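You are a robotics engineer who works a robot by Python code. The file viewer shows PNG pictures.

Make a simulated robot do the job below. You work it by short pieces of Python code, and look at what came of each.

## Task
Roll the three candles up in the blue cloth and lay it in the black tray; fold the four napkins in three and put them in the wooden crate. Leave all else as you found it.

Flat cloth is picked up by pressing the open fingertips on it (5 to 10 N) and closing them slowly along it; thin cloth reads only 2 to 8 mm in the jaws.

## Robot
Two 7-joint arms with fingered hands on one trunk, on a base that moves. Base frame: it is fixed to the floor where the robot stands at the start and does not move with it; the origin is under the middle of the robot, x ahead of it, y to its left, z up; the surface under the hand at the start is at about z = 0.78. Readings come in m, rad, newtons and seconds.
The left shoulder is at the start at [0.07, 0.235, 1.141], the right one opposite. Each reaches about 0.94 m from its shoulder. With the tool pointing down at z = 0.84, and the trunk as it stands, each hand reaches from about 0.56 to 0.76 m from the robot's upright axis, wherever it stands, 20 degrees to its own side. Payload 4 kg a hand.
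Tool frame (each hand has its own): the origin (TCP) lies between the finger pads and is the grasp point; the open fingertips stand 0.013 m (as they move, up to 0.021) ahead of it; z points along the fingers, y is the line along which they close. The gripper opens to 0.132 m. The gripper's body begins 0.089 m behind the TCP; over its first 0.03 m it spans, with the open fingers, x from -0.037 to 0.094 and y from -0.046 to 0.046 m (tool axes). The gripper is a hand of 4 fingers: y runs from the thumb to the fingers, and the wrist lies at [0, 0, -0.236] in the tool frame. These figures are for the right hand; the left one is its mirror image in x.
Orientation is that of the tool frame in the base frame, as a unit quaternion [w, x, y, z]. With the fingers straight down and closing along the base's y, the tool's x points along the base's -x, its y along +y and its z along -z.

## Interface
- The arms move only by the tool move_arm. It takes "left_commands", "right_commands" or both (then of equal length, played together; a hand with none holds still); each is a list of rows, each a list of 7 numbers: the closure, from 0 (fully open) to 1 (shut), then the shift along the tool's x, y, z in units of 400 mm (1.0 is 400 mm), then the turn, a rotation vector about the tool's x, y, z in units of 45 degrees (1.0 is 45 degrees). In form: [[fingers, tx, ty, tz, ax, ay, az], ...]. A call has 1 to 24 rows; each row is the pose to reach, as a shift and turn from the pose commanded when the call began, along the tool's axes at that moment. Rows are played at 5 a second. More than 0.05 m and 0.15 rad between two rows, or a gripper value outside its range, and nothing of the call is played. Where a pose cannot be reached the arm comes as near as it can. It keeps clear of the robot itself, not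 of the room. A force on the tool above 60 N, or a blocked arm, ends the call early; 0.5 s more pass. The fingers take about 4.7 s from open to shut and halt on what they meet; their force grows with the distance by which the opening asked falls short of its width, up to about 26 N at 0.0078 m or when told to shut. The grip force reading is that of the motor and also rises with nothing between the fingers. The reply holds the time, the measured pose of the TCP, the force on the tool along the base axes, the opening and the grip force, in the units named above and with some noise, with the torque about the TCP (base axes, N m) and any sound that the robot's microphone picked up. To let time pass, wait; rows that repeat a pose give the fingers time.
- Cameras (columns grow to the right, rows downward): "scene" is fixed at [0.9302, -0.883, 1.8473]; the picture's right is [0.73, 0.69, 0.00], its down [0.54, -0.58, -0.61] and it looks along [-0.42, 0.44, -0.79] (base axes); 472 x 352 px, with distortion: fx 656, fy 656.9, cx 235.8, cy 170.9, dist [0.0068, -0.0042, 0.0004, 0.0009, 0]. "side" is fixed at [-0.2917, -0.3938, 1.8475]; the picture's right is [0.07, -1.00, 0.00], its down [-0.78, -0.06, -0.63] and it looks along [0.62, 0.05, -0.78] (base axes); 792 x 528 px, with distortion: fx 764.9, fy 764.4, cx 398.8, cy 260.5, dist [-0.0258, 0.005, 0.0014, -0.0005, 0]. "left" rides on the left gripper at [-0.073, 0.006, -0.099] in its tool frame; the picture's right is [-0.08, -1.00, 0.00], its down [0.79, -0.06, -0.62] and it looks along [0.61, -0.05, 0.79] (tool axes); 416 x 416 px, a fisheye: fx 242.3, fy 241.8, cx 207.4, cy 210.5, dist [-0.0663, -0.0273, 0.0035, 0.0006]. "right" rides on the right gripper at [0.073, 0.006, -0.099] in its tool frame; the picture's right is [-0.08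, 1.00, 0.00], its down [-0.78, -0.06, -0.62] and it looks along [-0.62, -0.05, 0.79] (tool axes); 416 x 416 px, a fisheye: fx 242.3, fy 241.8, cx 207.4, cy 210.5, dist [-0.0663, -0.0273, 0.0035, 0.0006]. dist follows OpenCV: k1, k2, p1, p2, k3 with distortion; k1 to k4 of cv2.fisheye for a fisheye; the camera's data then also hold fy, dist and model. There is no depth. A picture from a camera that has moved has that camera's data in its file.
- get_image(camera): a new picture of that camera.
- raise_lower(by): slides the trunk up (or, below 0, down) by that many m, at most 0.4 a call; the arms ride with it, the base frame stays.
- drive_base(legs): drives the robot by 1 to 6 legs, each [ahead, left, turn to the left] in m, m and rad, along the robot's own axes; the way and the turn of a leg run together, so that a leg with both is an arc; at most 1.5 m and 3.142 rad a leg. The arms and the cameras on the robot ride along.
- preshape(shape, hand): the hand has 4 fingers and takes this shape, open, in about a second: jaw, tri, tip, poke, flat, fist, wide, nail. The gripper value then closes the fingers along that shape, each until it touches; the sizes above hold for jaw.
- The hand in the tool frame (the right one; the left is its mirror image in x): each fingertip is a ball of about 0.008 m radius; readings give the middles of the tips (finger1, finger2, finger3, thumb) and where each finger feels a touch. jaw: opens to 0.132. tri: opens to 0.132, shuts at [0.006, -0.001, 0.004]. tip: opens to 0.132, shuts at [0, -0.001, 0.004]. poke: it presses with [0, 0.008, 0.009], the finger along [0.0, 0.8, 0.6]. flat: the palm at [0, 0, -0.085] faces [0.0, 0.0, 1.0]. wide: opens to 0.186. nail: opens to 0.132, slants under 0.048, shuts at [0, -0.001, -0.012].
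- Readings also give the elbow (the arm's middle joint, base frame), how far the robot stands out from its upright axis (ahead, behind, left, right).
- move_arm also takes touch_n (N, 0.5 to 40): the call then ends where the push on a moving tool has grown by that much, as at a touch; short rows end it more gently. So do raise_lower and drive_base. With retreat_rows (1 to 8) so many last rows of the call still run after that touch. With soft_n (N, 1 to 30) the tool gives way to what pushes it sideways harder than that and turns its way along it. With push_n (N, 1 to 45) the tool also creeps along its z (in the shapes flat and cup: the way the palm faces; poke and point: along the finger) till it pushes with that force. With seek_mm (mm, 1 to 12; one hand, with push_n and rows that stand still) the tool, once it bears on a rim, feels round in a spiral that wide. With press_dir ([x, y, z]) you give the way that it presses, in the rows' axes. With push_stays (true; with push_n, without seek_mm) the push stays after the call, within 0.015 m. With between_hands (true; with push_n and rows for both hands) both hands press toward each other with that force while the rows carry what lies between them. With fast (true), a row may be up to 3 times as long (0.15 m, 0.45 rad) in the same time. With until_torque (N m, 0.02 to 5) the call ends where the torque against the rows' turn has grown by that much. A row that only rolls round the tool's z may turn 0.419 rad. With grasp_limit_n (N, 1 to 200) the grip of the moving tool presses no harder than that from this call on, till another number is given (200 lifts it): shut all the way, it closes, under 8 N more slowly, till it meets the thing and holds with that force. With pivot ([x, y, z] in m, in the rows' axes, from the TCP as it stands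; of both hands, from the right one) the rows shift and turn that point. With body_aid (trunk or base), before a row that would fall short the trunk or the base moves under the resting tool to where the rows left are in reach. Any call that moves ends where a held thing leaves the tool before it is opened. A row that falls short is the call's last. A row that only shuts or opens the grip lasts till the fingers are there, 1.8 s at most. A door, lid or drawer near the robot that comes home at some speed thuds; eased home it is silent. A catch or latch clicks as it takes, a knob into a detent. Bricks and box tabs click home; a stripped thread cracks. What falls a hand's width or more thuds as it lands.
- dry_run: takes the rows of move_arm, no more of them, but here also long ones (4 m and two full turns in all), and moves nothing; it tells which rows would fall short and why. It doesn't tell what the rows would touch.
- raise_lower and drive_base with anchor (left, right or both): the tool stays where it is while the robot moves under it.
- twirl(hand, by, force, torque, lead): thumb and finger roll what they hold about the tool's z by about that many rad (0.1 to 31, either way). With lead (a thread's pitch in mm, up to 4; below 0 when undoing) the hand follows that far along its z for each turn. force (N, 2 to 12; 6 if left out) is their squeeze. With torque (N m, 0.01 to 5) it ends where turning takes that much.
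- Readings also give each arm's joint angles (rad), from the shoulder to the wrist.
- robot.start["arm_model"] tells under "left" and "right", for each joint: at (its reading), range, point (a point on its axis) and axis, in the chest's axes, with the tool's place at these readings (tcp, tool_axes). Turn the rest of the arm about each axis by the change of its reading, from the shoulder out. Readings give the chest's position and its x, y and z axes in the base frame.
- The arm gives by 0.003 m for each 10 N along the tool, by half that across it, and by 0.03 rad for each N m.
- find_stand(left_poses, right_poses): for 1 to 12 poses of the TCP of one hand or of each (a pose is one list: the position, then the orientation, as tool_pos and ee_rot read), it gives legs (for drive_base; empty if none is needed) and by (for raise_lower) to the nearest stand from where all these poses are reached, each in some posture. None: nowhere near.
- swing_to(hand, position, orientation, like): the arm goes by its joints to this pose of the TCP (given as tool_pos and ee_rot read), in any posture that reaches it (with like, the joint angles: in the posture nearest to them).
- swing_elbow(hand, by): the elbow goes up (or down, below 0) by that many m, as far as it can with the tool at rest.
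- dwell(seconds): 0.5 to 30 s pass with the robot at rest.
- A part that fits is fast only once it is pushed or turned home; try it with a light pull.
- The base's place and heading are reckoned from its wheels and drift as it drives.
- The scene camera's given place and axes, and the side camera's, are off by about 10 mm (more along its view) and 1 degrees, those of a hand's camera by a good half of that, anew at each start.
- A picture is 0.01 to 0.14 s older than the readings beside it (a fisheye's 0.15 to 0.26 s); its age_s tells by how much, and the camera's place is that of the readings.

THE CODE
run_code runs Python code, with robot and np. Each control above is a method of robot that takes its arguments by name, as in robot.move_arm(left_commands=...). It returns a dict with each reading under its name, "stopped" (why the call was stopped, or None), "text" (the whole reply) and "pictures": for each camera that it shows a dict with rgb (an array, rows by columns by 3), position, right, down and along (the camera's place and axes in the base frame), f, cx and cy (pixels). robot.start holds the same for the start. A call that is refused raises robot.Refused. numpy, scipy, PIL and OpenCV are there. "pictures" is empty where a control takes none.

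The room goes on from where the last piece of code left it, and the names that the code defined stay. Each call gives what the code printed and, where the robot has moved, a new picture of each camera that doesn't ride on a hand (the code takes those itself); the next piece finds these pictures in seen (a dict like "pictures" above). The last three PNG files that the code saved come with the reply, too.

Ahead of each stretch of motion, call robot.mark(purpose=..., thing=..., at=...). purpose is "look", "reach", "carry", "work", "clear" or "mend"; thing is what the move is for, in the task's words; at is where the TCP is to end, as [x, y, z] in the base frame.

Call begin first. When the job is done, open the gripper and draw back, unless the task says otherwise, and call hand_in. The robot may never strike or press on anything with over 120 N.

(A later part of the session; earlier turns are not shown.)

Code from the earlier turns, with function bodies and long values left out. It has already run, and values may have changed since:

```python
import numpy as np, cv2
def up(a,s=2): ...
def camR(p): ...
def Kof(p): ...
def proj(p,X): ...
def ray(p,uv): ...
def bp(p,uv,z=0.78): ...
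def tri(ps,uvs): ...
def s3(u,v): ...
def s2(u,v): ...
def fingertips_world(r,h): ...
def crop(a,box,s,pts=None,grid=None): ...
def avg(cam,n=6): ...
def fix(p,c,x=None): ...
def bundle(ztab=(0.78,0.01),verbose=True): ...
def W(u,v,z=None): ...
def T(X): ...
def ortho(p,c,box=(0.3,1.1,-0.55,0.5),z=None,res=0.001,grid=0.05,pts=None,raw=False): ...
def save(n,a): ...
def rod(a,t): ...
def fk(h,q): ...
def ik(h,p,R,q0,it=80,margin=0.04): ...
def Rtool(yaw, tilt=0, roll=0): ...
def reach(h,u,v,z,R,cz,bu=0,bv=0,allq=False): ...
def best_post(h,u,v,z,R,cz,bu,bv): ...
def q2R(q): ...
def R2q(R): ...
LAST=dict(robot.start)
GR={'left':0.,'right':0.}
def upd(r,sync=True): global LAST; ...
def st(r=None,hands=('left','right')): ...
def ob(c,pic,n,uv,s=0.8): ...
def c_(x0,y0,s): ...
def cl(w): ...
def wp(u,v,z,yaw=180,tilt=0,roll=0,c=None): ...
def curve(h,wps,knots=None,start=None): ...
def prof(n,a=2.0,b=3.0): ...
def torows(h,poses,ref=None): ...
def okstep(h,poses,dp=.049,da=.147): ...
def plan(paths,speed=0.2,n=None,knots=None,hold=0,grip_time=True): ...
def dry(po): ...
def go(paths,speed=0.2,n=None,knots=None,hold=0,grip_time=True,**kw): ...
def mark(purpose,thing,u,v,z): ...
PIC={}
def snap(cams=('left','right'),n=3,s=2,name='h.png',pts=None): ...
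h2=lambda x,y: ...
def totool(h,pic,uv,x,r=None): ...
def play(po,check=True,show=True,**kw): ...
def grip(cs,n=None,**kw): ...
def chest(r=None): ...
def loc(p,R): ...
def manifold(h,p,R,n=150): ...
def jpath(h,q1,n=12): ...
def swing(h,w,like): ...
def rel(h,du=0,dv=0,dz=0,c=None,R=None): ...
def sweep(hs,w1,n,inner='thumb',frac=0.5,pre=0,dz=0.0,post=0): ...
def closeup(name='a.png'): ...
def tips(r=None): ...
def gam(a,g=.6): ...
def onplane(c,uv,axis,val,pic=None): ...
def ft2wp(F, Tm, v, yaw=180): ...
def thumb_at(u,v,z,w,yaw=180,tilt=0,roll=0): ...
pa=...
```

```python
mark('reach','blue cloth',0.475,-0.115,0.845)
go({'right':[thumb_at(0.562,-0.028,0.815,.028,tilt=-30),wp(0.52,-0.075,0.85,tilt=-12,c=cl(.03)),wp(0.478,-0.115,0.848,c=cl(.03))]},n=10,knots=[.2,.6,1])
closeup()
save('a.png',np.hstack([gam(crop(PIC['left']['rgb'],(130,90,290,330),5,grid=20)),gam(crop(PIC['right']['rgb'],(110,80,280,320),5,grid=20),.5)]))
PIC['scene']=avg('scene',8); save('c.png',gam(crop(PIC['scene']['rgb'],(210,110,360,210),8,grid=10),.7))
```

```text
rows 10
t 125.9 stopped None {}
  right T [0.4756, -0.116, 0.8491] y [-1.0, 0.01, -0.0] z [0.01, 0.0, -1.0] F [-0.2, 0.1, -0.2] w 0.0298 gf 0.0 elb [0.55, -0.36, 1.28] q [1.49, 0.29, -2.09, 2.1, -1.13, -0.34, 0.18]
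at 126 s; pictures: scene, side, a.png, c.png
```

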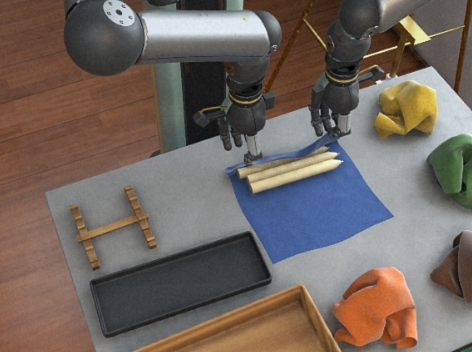

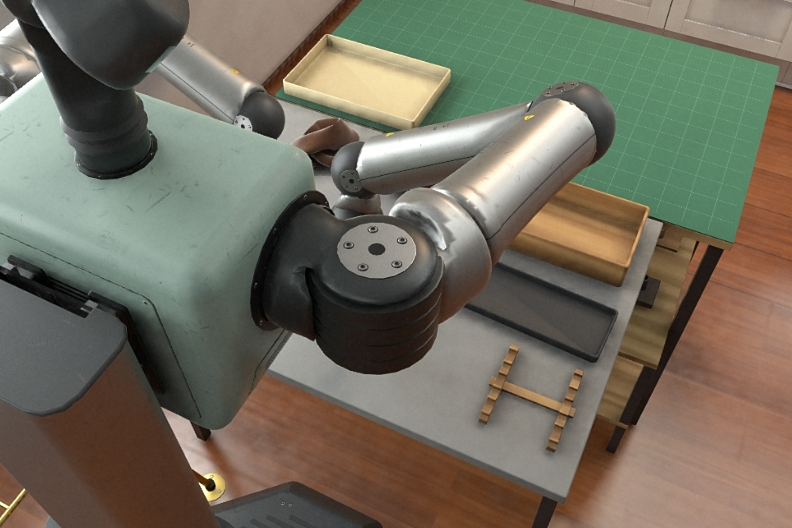

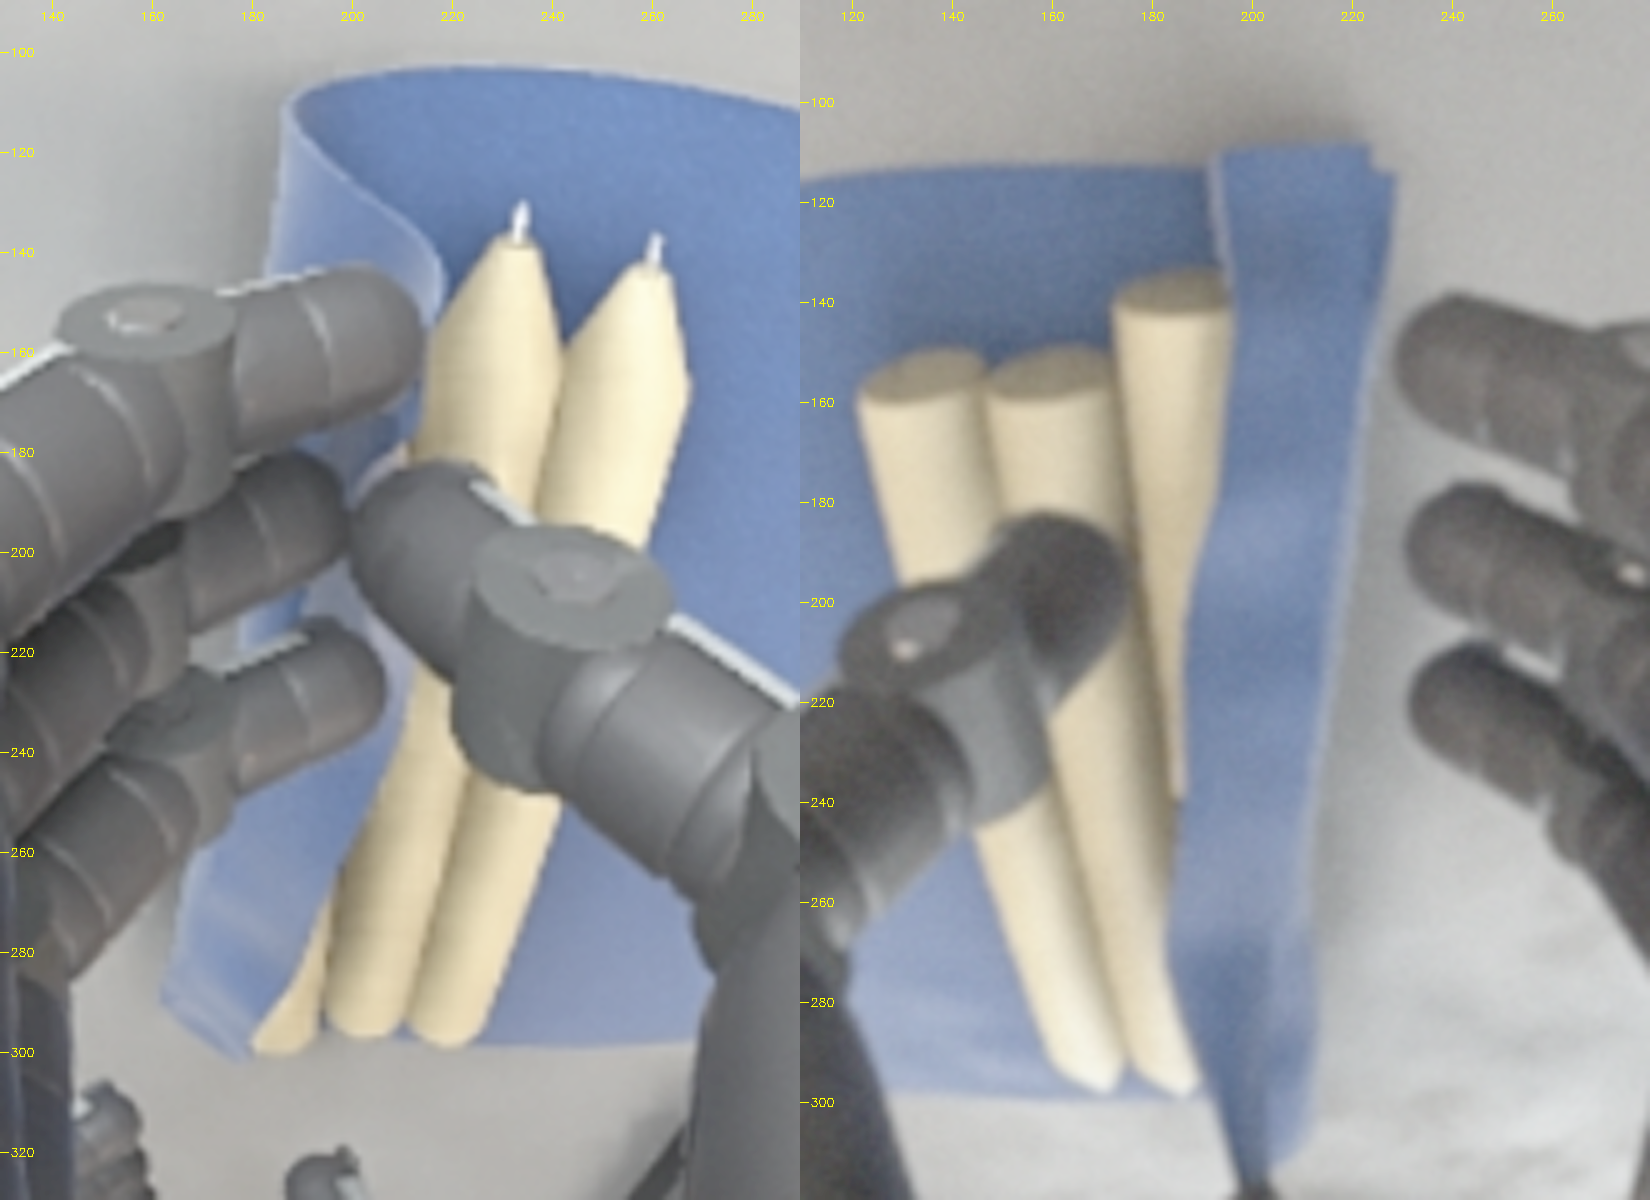

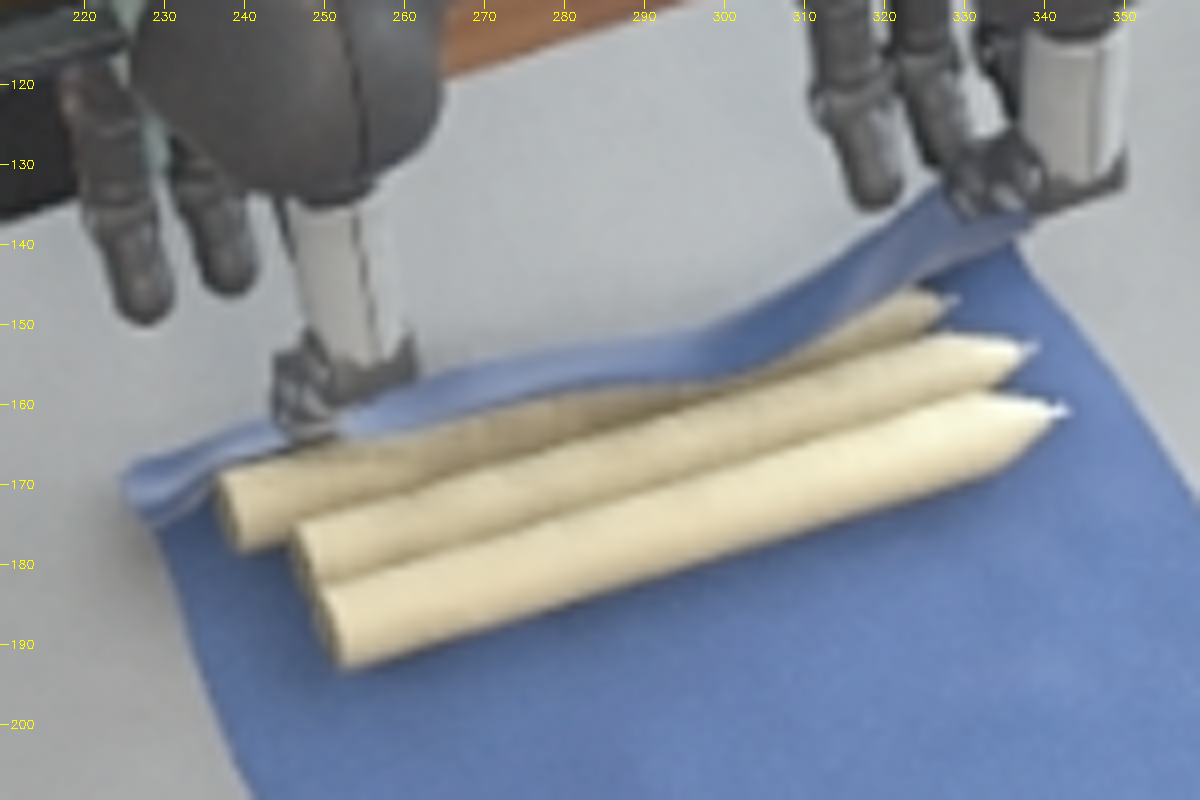

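```python
hem=[(223,109),(224,150),(220,190),(215,230),(212,270),(211,300)]
for z in(.795,.81): print('hem',z,onplane('right',hem,'z',z).round(3)[:,:2].tolist())
cr=[(192,111),(196,145),(187,205),(184,260),(190,295)]
for z in(.795,.81): print('crease',z,onplane('right',cr,'z',z).round(3)[:,:2].tolist())
print('basefold',onplane('right',[(229,114),(227,140)],'z',.785).round(3).tolist())
for u in(.456,.464): print('scene hem',u,onplane('scene',[(225,168),(240,163),(260,157),(280,152.5),(296,150.5),(312,143),(327,133)],'u',u).round(3)[:,1:].tolist())
for u in(.487,.494): print('scene crease',u,onplane('scene',[(226,173),(245,165),(265,161.5),(285,158),(300,157),(315,150)],'u',u).round(3)[:,1:].tolist())
print('butts',onplane('right',[(184,138),(160,154),(134,155)],'z',.792).round(4).tolist())
print('tips',onplane('left',[(233,137),(260,143)],'z',.792).round(4).tolist(),onplane('scene',[(328,147.5),(337,153.5),(341,161)],'z',.792).round(4).tolist())
print('side edges',onplane('right',[(120,115),(180,113)],'z',.781).round(4).tolist(),onplane('left',[(230,104),(280,110)],'z',.781).round(4).tolist())
```

```text
hem 0.795 [[0.459, -0.151], [0.461, -0.119], [0.466, -0.084], [0.473, -0.041], [0.481, 0.018], [0.487, 0.083]]
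hem 0.81 [[0.46, -0.154], [0.461, -0.126], [0.466, -0.094], [0.473, -0.055], [0.479, -0.001], [0.485, 0.058]]
crease 0.795 [[0.481, -0.151], [0.481, -0.125], [0.495, -0.072], [0.508, -0.002], [0.513, 0.068]]
crease 0.81 [[0.479, -0.155], [0.479, -0.131], [0.492, -0.083], [0.505, -0.019], [0.508, 0.044]]
basefold [[0.455, -0.144, 0.785], [0.458, -0.123, 0.785]]
scene hem 0.456 [[-0.149, 0.786], [-0.116, 0.787], [-0.071, 0.784], [-0.025, 0.777], [0.014, 0.765], [0.051, 0.773], [0.084, 0.791]]
scene hem 0.464 [[-0.152, 0.798], [-0.12, 0.798], [-0.075, 0.796], [-0.029, 0.789], [0.009, 0.777], [0.045, 0.785], [0.078, 0.802]]
scene crease 0.487 [[-0.16, 0.813], [-0.119, 0.819], [-0.075, 0.808], [-0.03, 0.797], [0.006, 0.783], [0.04, 0.79]]
scene crease 0.494 [[-0.163, 0.824], [-0.123, 0.829], [-0.079, 0.819], [-0.034, 0.808], [0.001, 0.794], [0.035, 0.801]]
butts [[0.4891, -0.1303, 0.792], [0.509, -0.1196, 0.792], [0.5299, -0.1218, 0.792]]
tips [[0.5135, 0.077, 0.792], [0.5344, 0.0748, 0.792]] [[0.4926, 0.0671, 0.792], [0.5138, 0.0767, 0.792], [0.5342, 0.0749, 0.792]]
side edges [[0.5382, -0.154, 0.781], [0.4909, -0.1473, 0.781]] [[0.5094, 0.0999, 0.781], [0.5484, 0.1013, 0.781]]
at 126 s; pictures: none, as the robot has not moved
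```

```python
seq=[((.441,.806),(.487,.826)),((.443,.7895),(.4855,.8165)),((.462,.7893),(.4855,.8160))]
ws=[ft2wp(F,Tm,-0.112) for F,Tm in seq]; print([w[1:] for w in ws])
po=plan({'right':[w[0] for w in ws]},n=14,knots=[.35,.65,1])
if dry(po): play(po,grasp_limit_n=7); tips(); closeup()
```

```text
[(np.float64(21.2), np.float64(0.0321)), (np.float64(30.2), np.float64(0.0323)), (np.float64(45.4), np.float64(0.0175))]
DRY: right hand would fall short: row 10, 11, 12, 13, 14 (row 10: joint 3, 5 at its end (1 is at the shoulder); short by 0.001 m and 0.052 rad; another posture of the arm reaches the last pose; with body_aid the robot looks for a place from which the rows are in reach)
right fingertips at the last pose, as now bent (base frame): [[0.372, -0.296, 0.786], [0.381, -0.275, 0.786], [0.389, -0.254, 0.786], [0.411, -0.287, 0.821]]
at 126 s; pictures: scene, side
```

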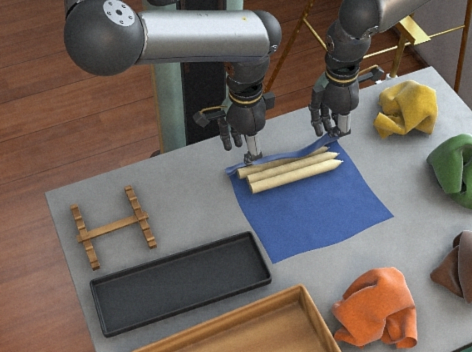

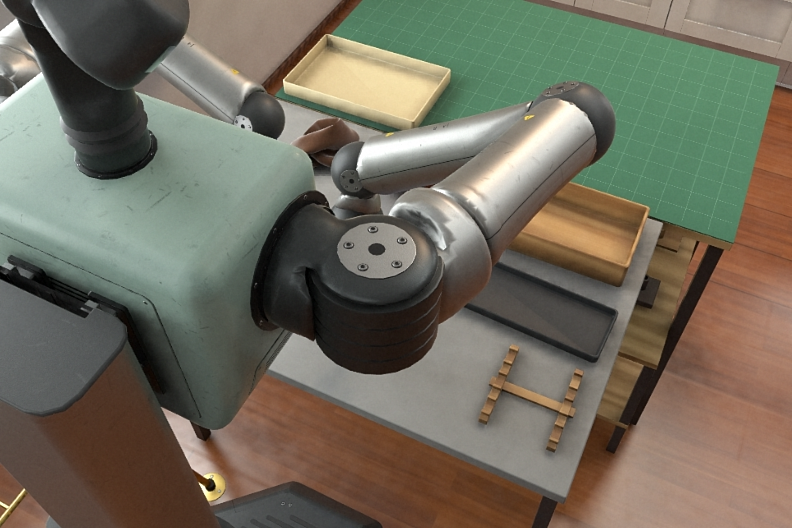

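```python
po=plan({'right':[w[0] for w in ws[:2]]},n=10,knots=[.55,1])
play(po,grasp_limit_n=7); tips(); snap(n=6,name=None)
save('a.png',np.hstack([gam(crop(PIC['left']['rgb'],(130,170,270,340),6,grid=20)),gam(crop(PIC['right']['rgb'],(130,90,290,260),6,grid=20),.5)]))
```

```text
rows 10
t 128.4 stopped None {}
  right T [0.46, -0.1116, 0.8069] y [-0.86, 0.0, -0.51] z [0.51, -0.0, -0.86] F [1.0, 0.6, 0.6] w 0.0313 gf 0.1 elb [0.53, -0.18, 1.23] q [1.34, -0.24, -2.47, 2.1, -1.47, -0.96, 1.08]
   tips left [[0.4906, 0.8494], [0.4845, 0.8474], [0.4911, 0.849], [0.5012, 0.8512]]
   tips right [[0.4411, 0.7901], [0.4419, 0.79], [0.442, 0.7898], [0.4846, 0.8166]]
at 128 s; pictures: scene, side, a.png
```

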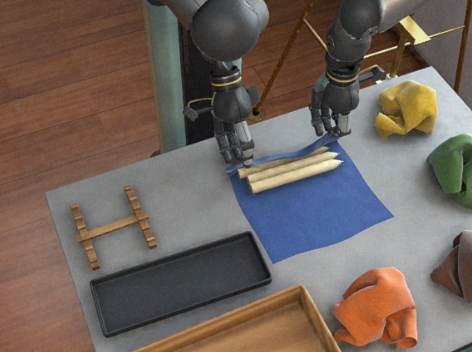

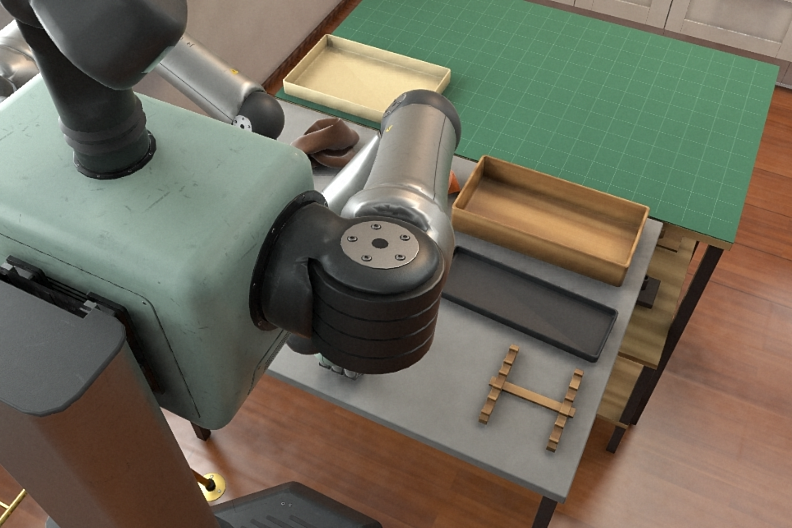

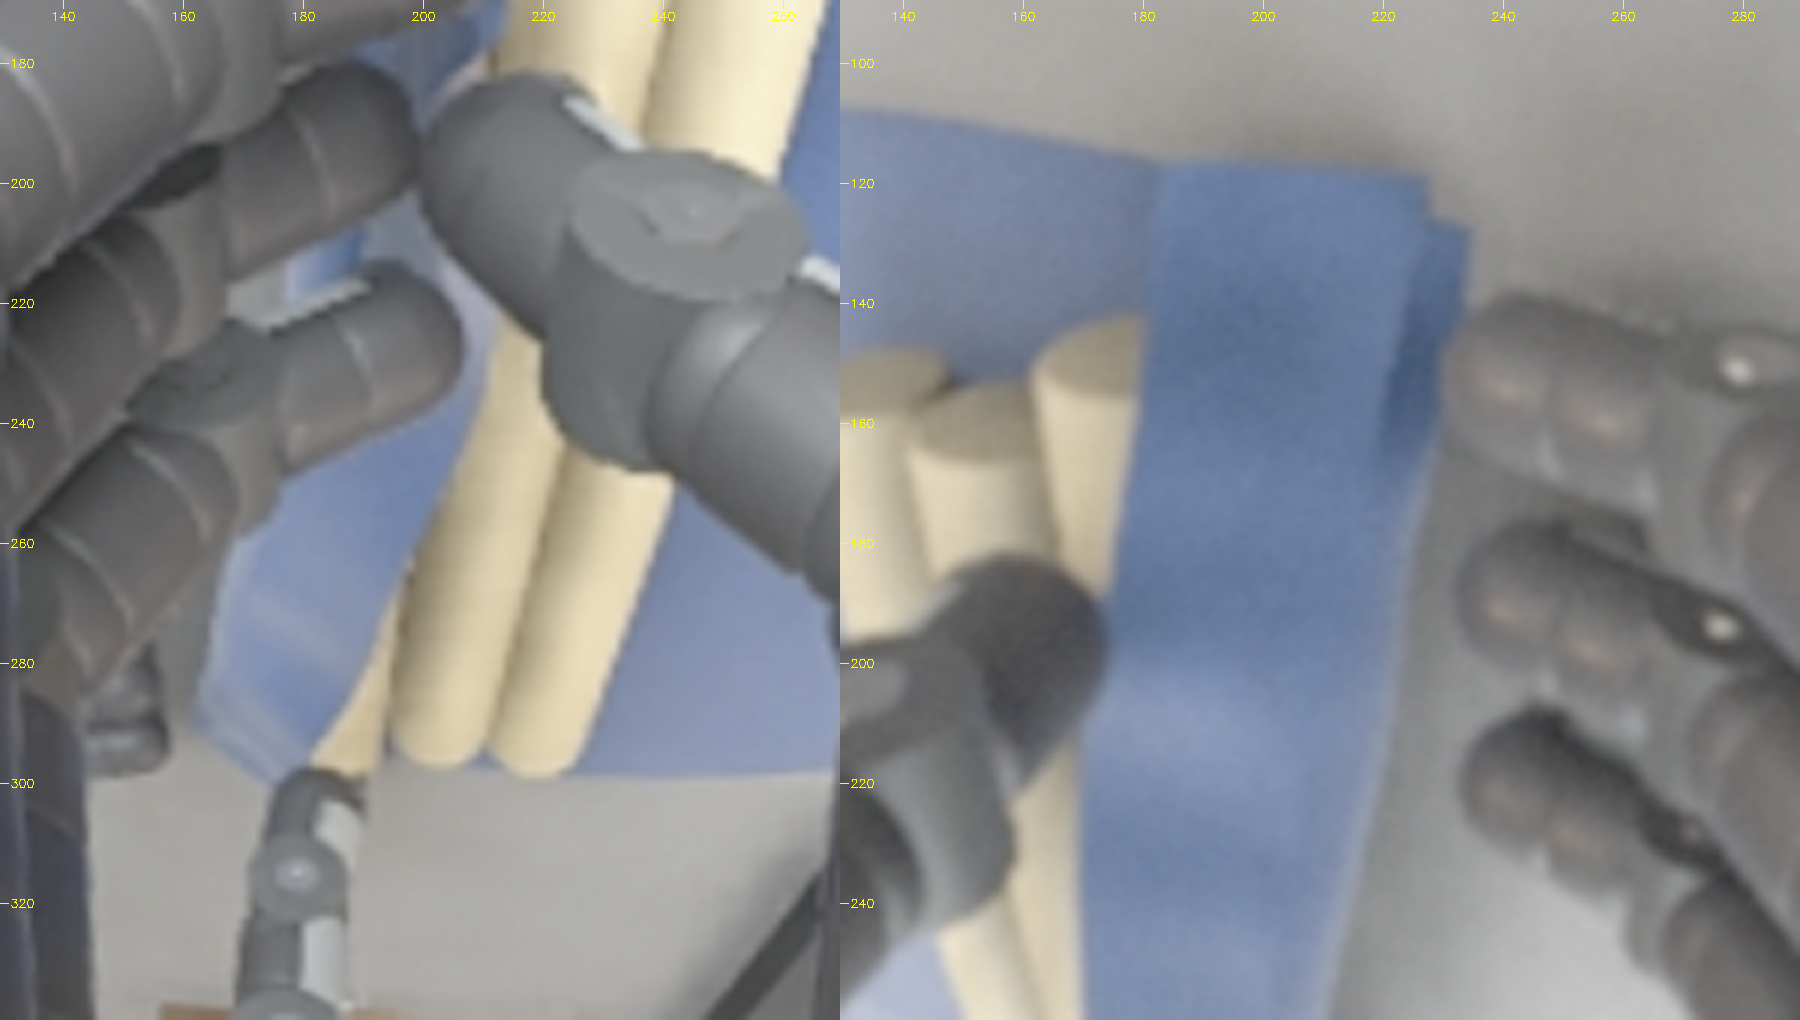

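```python
now=fix(PIC['right'],'right')
# previous camera pose rebuilt from the previous tool pose
def campose(h,p,R,ref,refpose):
    pr_,Rr=refpose; q=dict(ref); Rc=camR(ref)
    q['position']=p+R@(Rr.T@(ref['position']-pr_)); M=(R@Rr.T@Rc.T).T; q['right'],q['down'],q['along']=M; return q
ref=(np.array(LAST['right_tool_pos']),q2R(LAST['right_ee_rot']))
prev=fix(campose('right',W(0.4756,-0.116,0.8491),Rtool(179.5,0.4),PIC['right'],ref),'right')
for n,a,b in [('corner',(223,109),(227.5,119)),('crease',(192,111),(183,117)),('basefold',(229,114),(234.5,128)),('butt',(173,140),(161.5,151))]:
    X,e=tri([prev,now],[a,b]); print(n,T(X).round(4),e)
```

```text
corner [ 0.4593 -0.1471  0.7756] [0.0004, 0.0004]
crease [ 0.4818 -0.1504  0.7873] [0.0003, 0.0003]
basefold [ 0.455  -0.1424  0.776 ] [0.0, 0.0]
butt [ 0.4973 -0.1303  0.7937] [0.0008, 0.0008]
at 128 s; pictures: none, as the robot has not moved
```

```python
seq=[((.452,.7898),(.497,.820)),((.4665,.790),(.511,.820))]
ws=[ft2wp(F,Tm,-0.112) for F,Tm in seq]; print([w[1:] for w in ws])
go({'right':[w[0] for w in ws]},n=8,grasp_limit_n=7); tips(); snap(n=6,name=None)
save('a.png',np.hstack([gam(crop(PIC['left']['rgb'],(130,170,270,340),6,grid=20)),gam(crop(PIC['right']['rgb'],(130,90,290,260),6,grid=20),.5)]))
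```

```text
[(np.float64(31.8), np.float64(0.0362)), (np.float64(31.9), np.float64(0.0356))]
rows 8
t 130.2 stopped None {}
  right T [0.4846, -0.1117, 0.8091] y [-0.84, 0.0, -0.54] z [0.54, -0.0, -0.84] F [1.0, 0.3, 0.9] w 0.0347 gf 0.0 elb [0.54, -0.19, 1.24] q [1.38, -0.22, -2.48, 2.08, -1.41, -0.96, 1.0]
   tips left [[0.4906, 0.8494], [0.4845, 0.8474], [0.4911, 0.849], [0.5012, 0.8512]]
   tips right [[0.4656, 0.7898], [0.4652, 0.7901], [0.4659, 0.7903], [0.5095, 0.8204]]
at 130 s; pictures: scene, side, a.png
```

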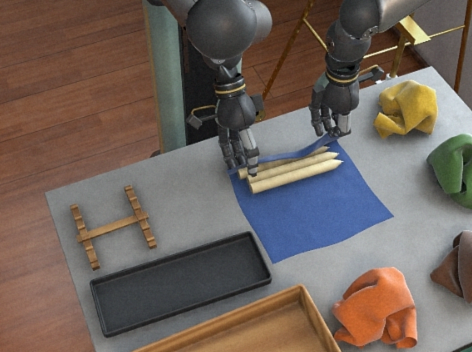

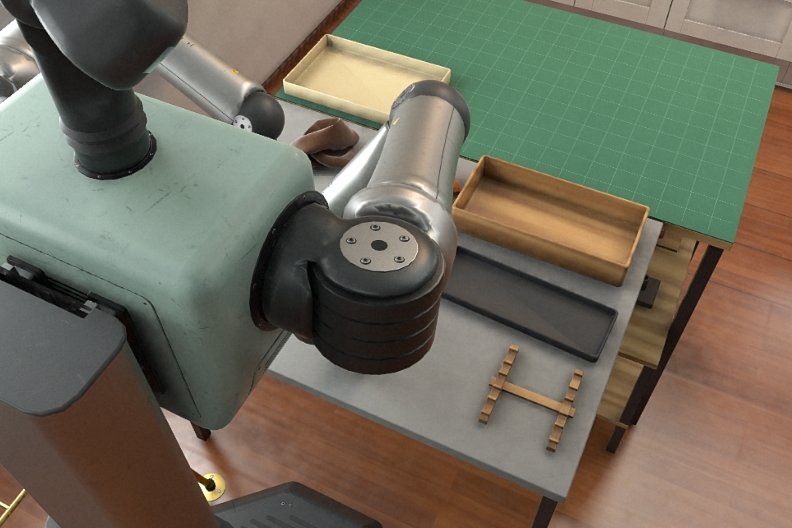

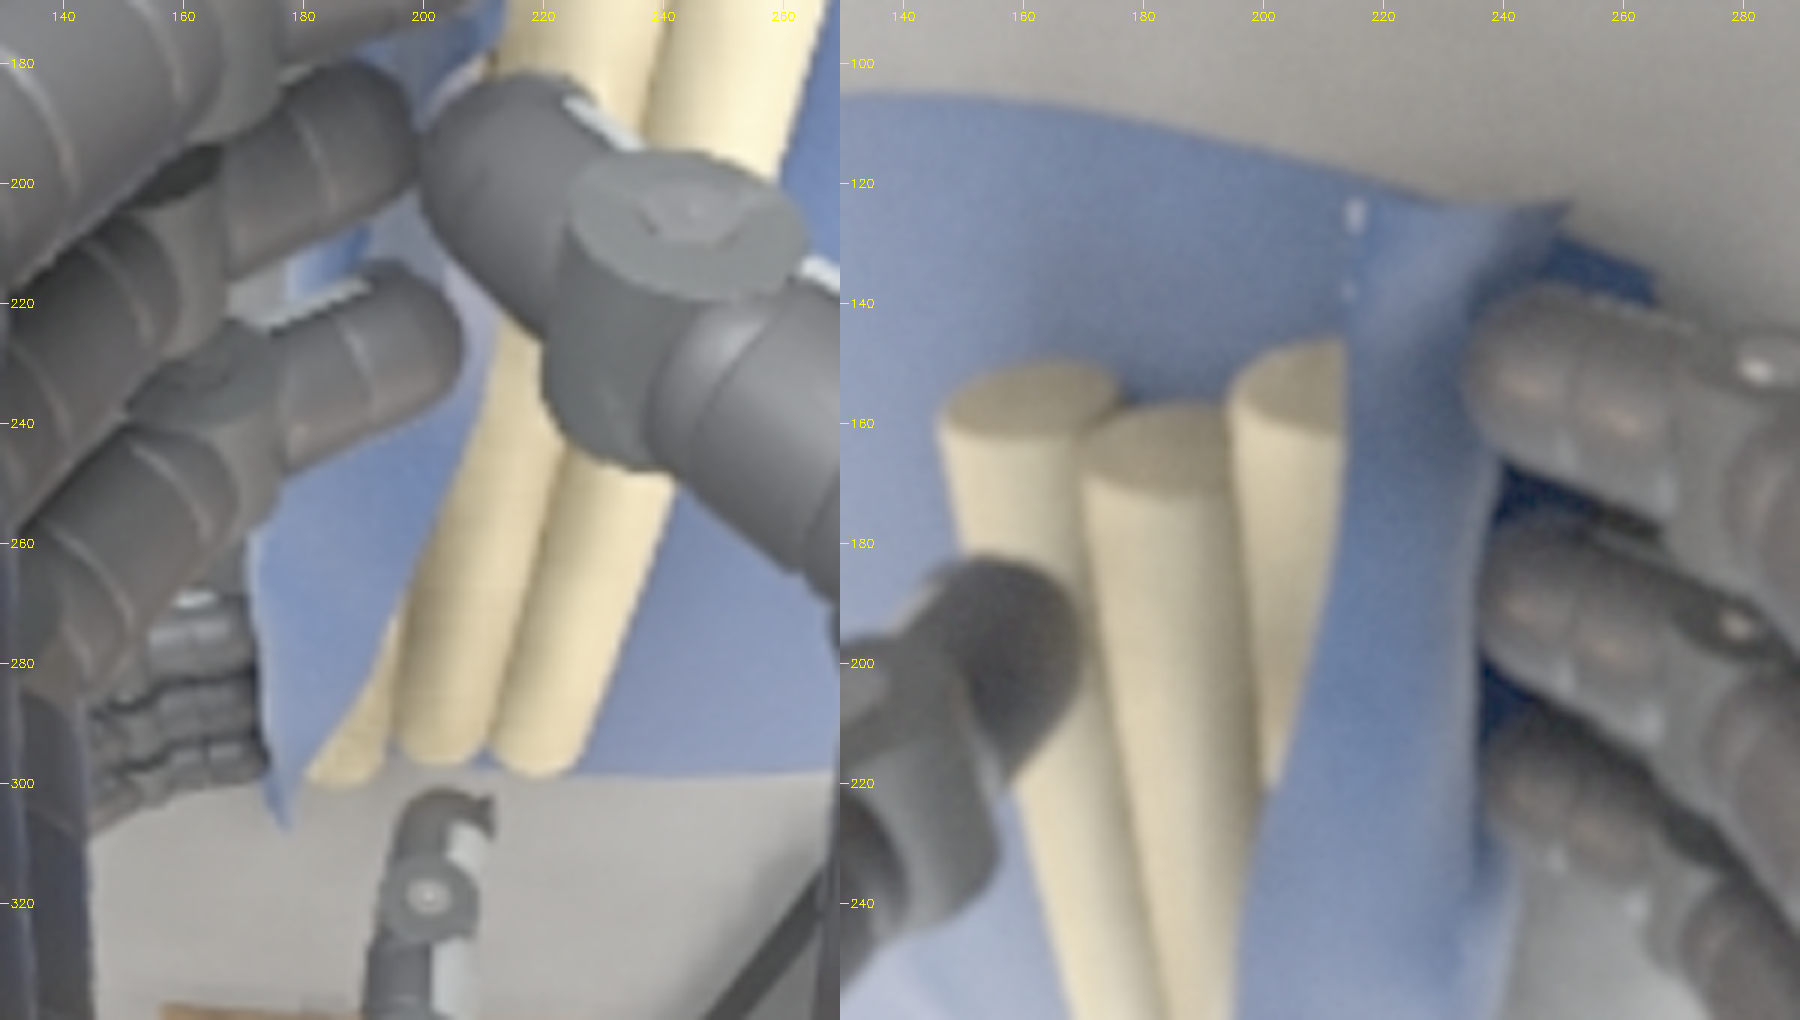

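```python
seq=[((.4675,.799),(.497,.8165)),((.4695,.8055),(.489,.8145))]
ws=[ft2wp(F,Tm,-0.112) for F,Tm in seq]; print([w[1:] for w in ws])
go({'right':[w[0] for w in ws]},n=10,grasp_limit_n=7,show=False)
grip({'right':1.0},n=2,grasp_limit_n=7)
tips(); snap(n=6,name=None)
save('a.png',np.hstack([gam(crop(PIC['left']['rgb'],(130,170,270,340),6,grid=20)),gam(crop(PIC['right']['rgb'],(130,90,290,260),6,grid=20),.5)]))
```

```text
[(np.float64(27.3), np.float64(0.0162)), (np.float64(19.4), np.float64(0.0034))]
rows 2
t 134.4 stopped None {}
  right T [0.4753, -0.1119, 0.8148] y [-0.94, 0.01, -0.34] z [0.34, 0.0, -0.94] F [0.7, 0.2, 0.5] w 0.0 gf 7.0 elb [0.55, -0.28, 1.26] q [1.44, 0.04, -2.31, 2.13, -1.17, -0.81, 0.54]
   tips left [[0.4906, 0.8494], [0.4845, 0.8474], [0.4911, 0.849], [0.5012, 0.8512]]
   tips right [[0.4799, 0.8117], [0.4711, 0.8047], [0.4794, 0.8125], [0.4823, 0.8134]]
at 135 s; pictures: scene, side, a.png
```

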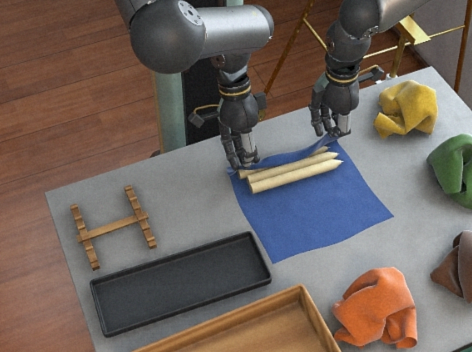

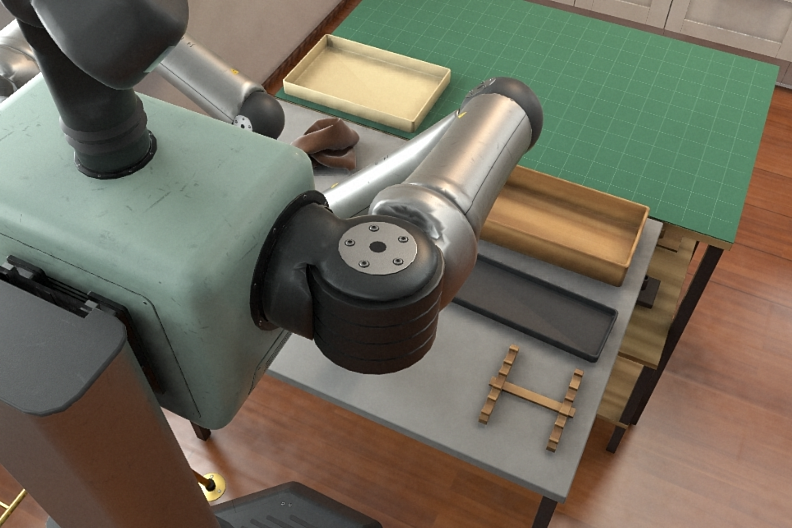

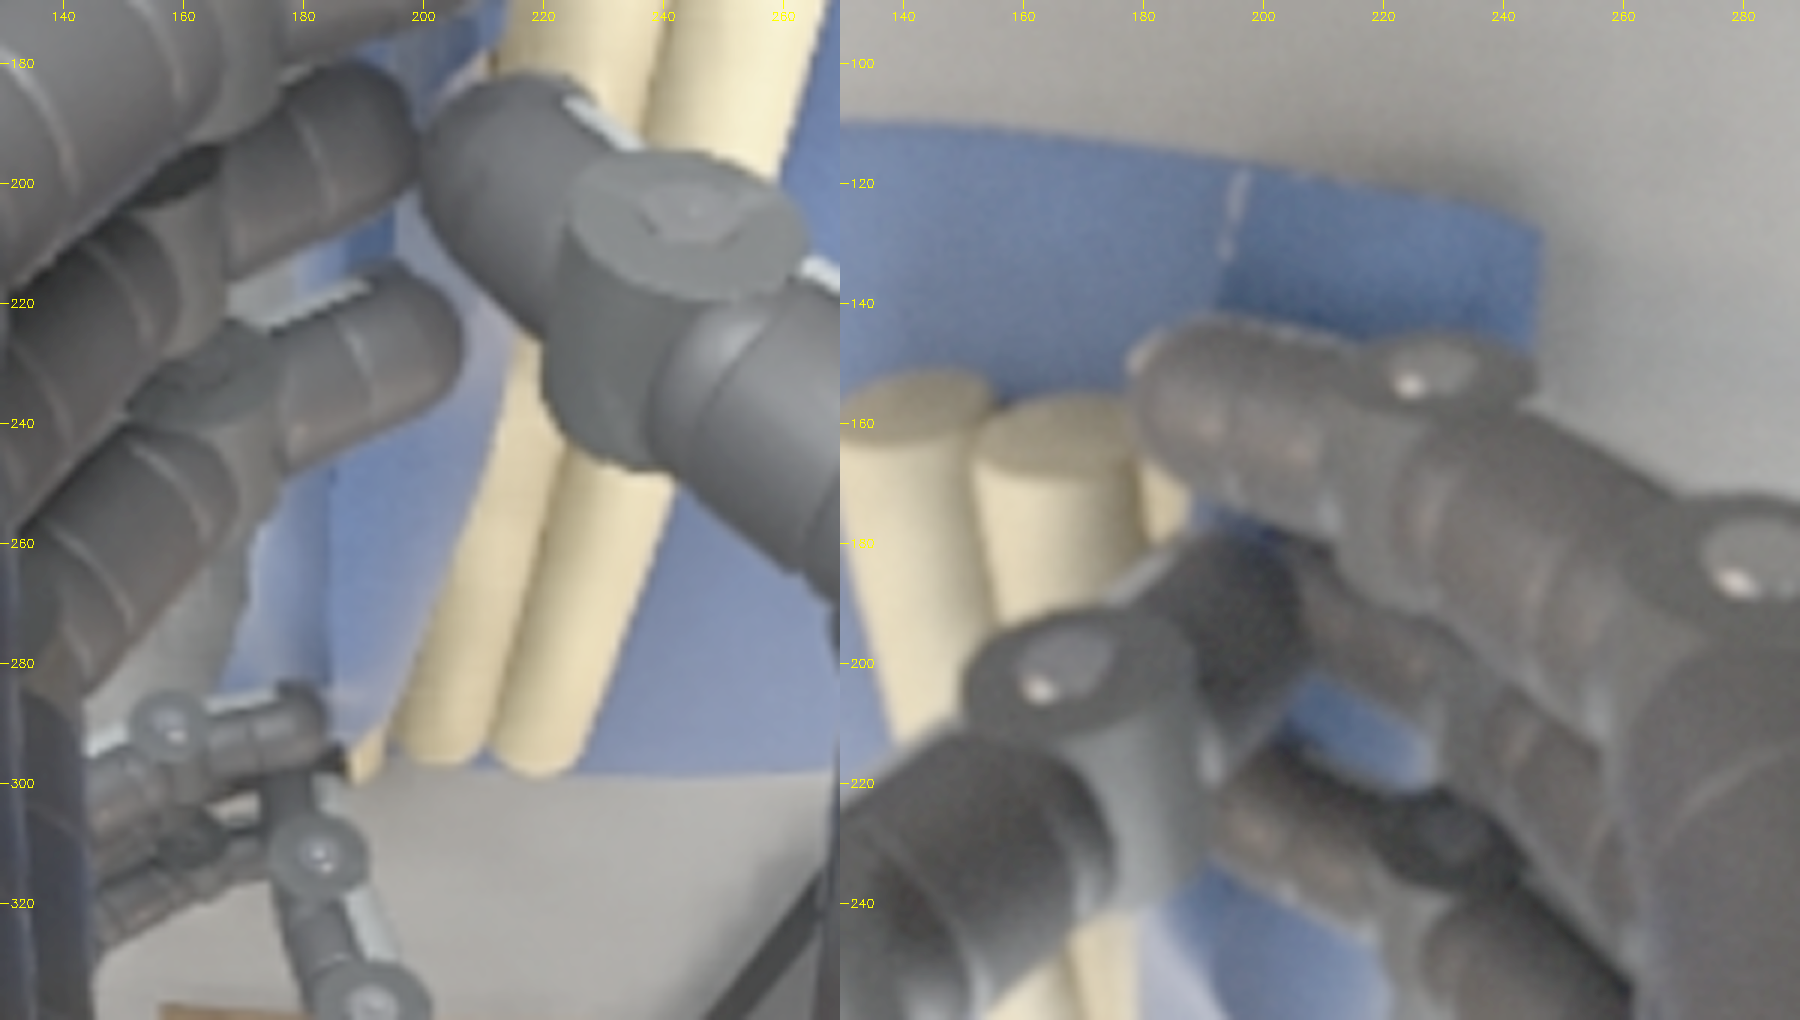

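```python
mark('work','blue cloth',0.485,-0.112,0.838)
go({'right':[wp(0.484,-0.112,0.836,tilt=8)]},n=5,grasp_limit_n=7)
tips(); snap(n=6,name=None)
save('a.png',np.hstack([gam(crop(PIC['left']['rgb'],(130,170,270,340),6,grid=20)),gam(crop(PIC['right']['rgb'],(130,90,290,260),6,grid=20),.5)]))
PIC['scene']=avg('scene',8); save('c.png',gam(crop(PIC['scene']['rgb'],(210,110,360,210),8,grid=10),.7))
```

```text
rows 5
t 136.1 stopped None {}
  right T [0.4824, -0.1127, 0.8375] y [-0.99, 0.0, -0.15] z [0.15, 0.0, -0.99] F [0.2, -0.0, 0.0] w 0.0 gf 3.0 elb [0.56, -0.33, 1.3] q [1.52, 0.19, -2.22, 2.13, -1.06, -0.52, 0.3]
   tips left [[0.4906, 0.8494], [0.4845, 0.8474], [0.4911, 0.849], [0.5012, 0.8512]]
   tips right [[0.4797, 0.8321], [0.4763, 0.8298], [0.4801, 0.8321], [0.4899, 0.8341]]
at 139 s; pictures: scene, side, a.png, c.png
```

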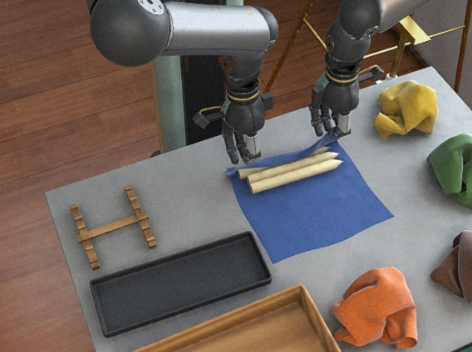

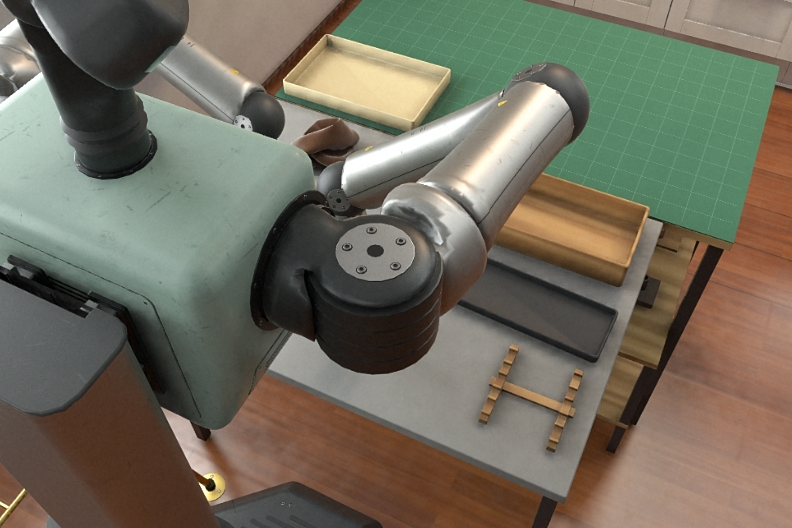

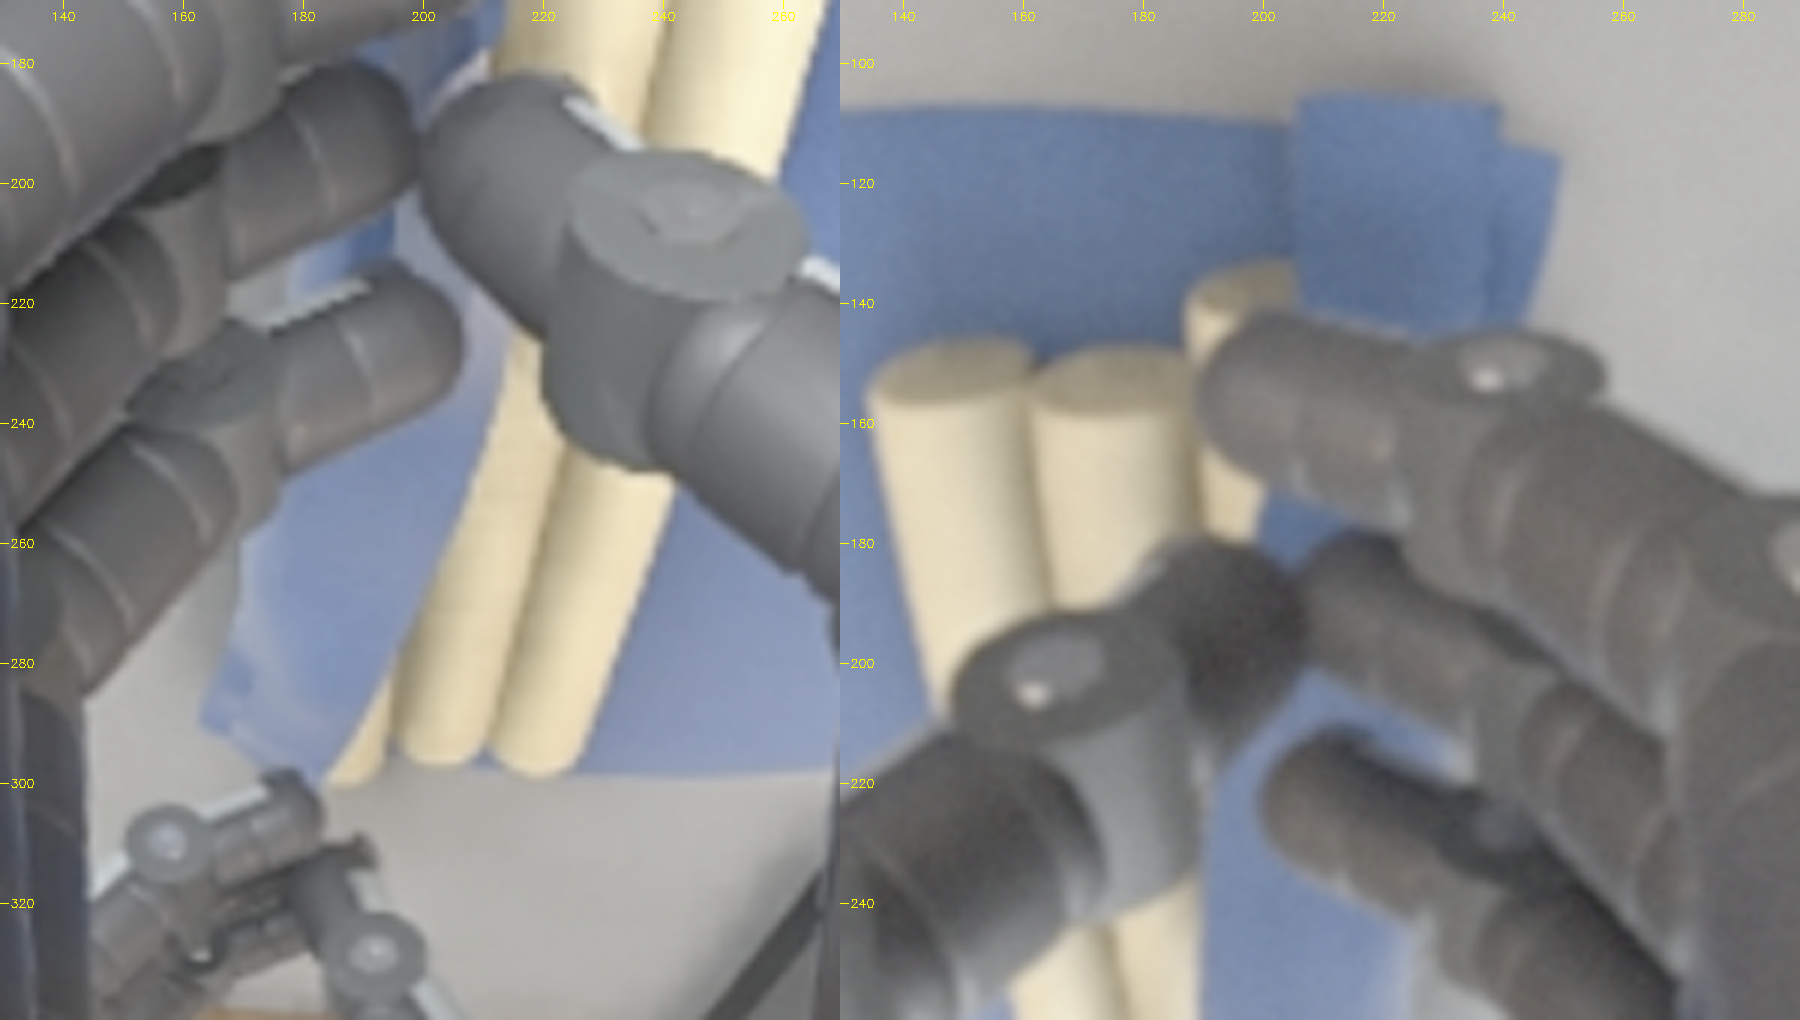

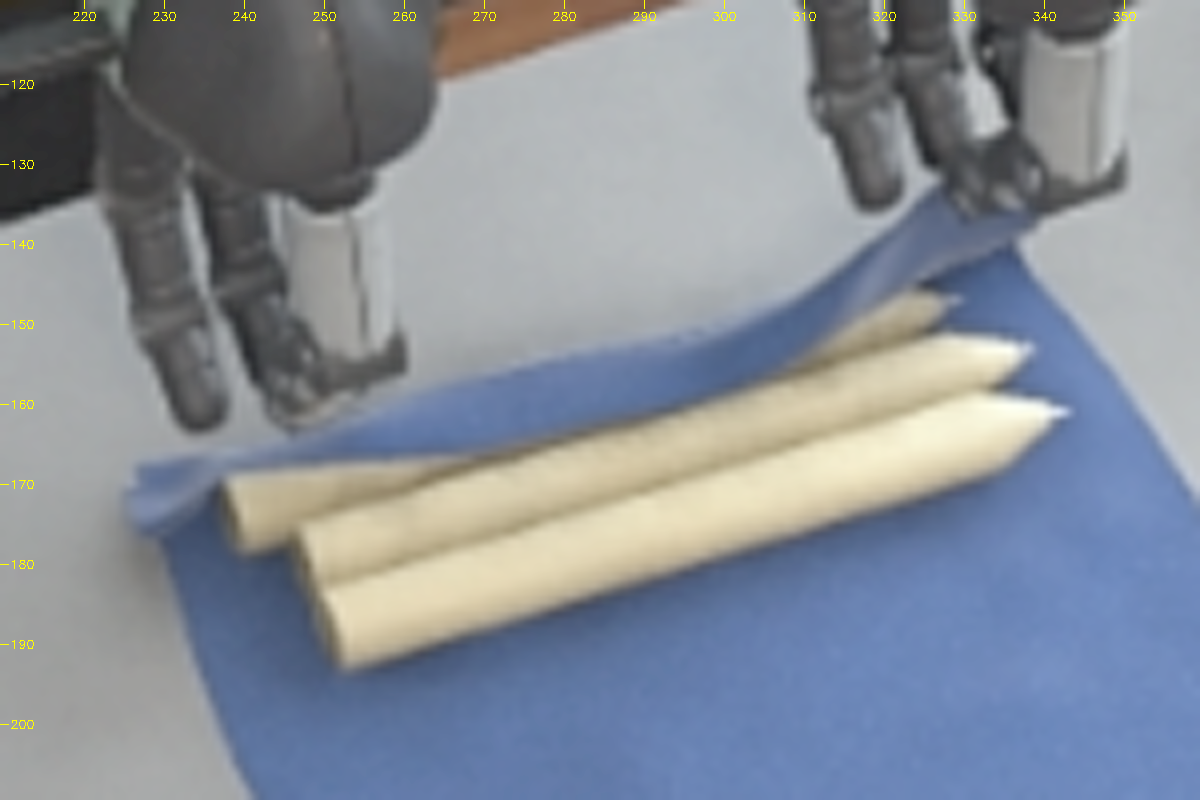

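```python
mark('mend','blue cloth',0.476,-0.133,0.803)
GR['right']=cl(0.0)
ws=[ft2wp((.442,.822),(.494,.830),-0.142),ft2wp((.440,.7905),(.494,.8005),-0.1445),ft2wp((.442,.7898),(.494,.8005),-0.1325),ft2wp((.4665,.790),(.495,.8015),-0.1335)]
print([w[1:] for w in ws])
go({'right':[w[0] for w in ws]},n=22,knots=[.3,.52,.7,1],grasp_limit_n=7)
tips(); snap(n=6,name=None)
save('a.png',np.hstack([gam(crop(PIC['left']['rgb'],(130,170,270,340),6,grid=20)),gam(crop(PIC['right']['rgb'],(130,110,290,280),6,grid=20),.5)]))
```

```text
[(np.float64(6.6), np.float64(0.0346)), (np.float64(8.4), np.float64(0.0369)), (np.float64(9.5), np.float64(0.0351)), (np.float64(18.2), np.float64(0.0127))]
rows 22
t 143.7 stopped None {}
  right T [0.4765, -0.1343, 0.8007] y [-0.95, 0.0, -0.32] z [0.32, 0.0, -0.95] F [0.5, 0.3, 0.6] w 0.0136 gf 6.0 elb [0.55, -0.33, 1.23] q [1.35, 0.2, -2.26, 2.12, -1.15, -0.86, 0.35]
   tips left [[0.4906, 0.8496], [0.4845, 0.8476], [0.4911, 0.8492], [0.5012, 0.8514]]
   tips right [[0.4669, 0.7938], [0.4651, 0.7925], [0.4655, 0.7926], [0.486, 0.8028]]
at 144 s; pictures: scene, side, a.png
```

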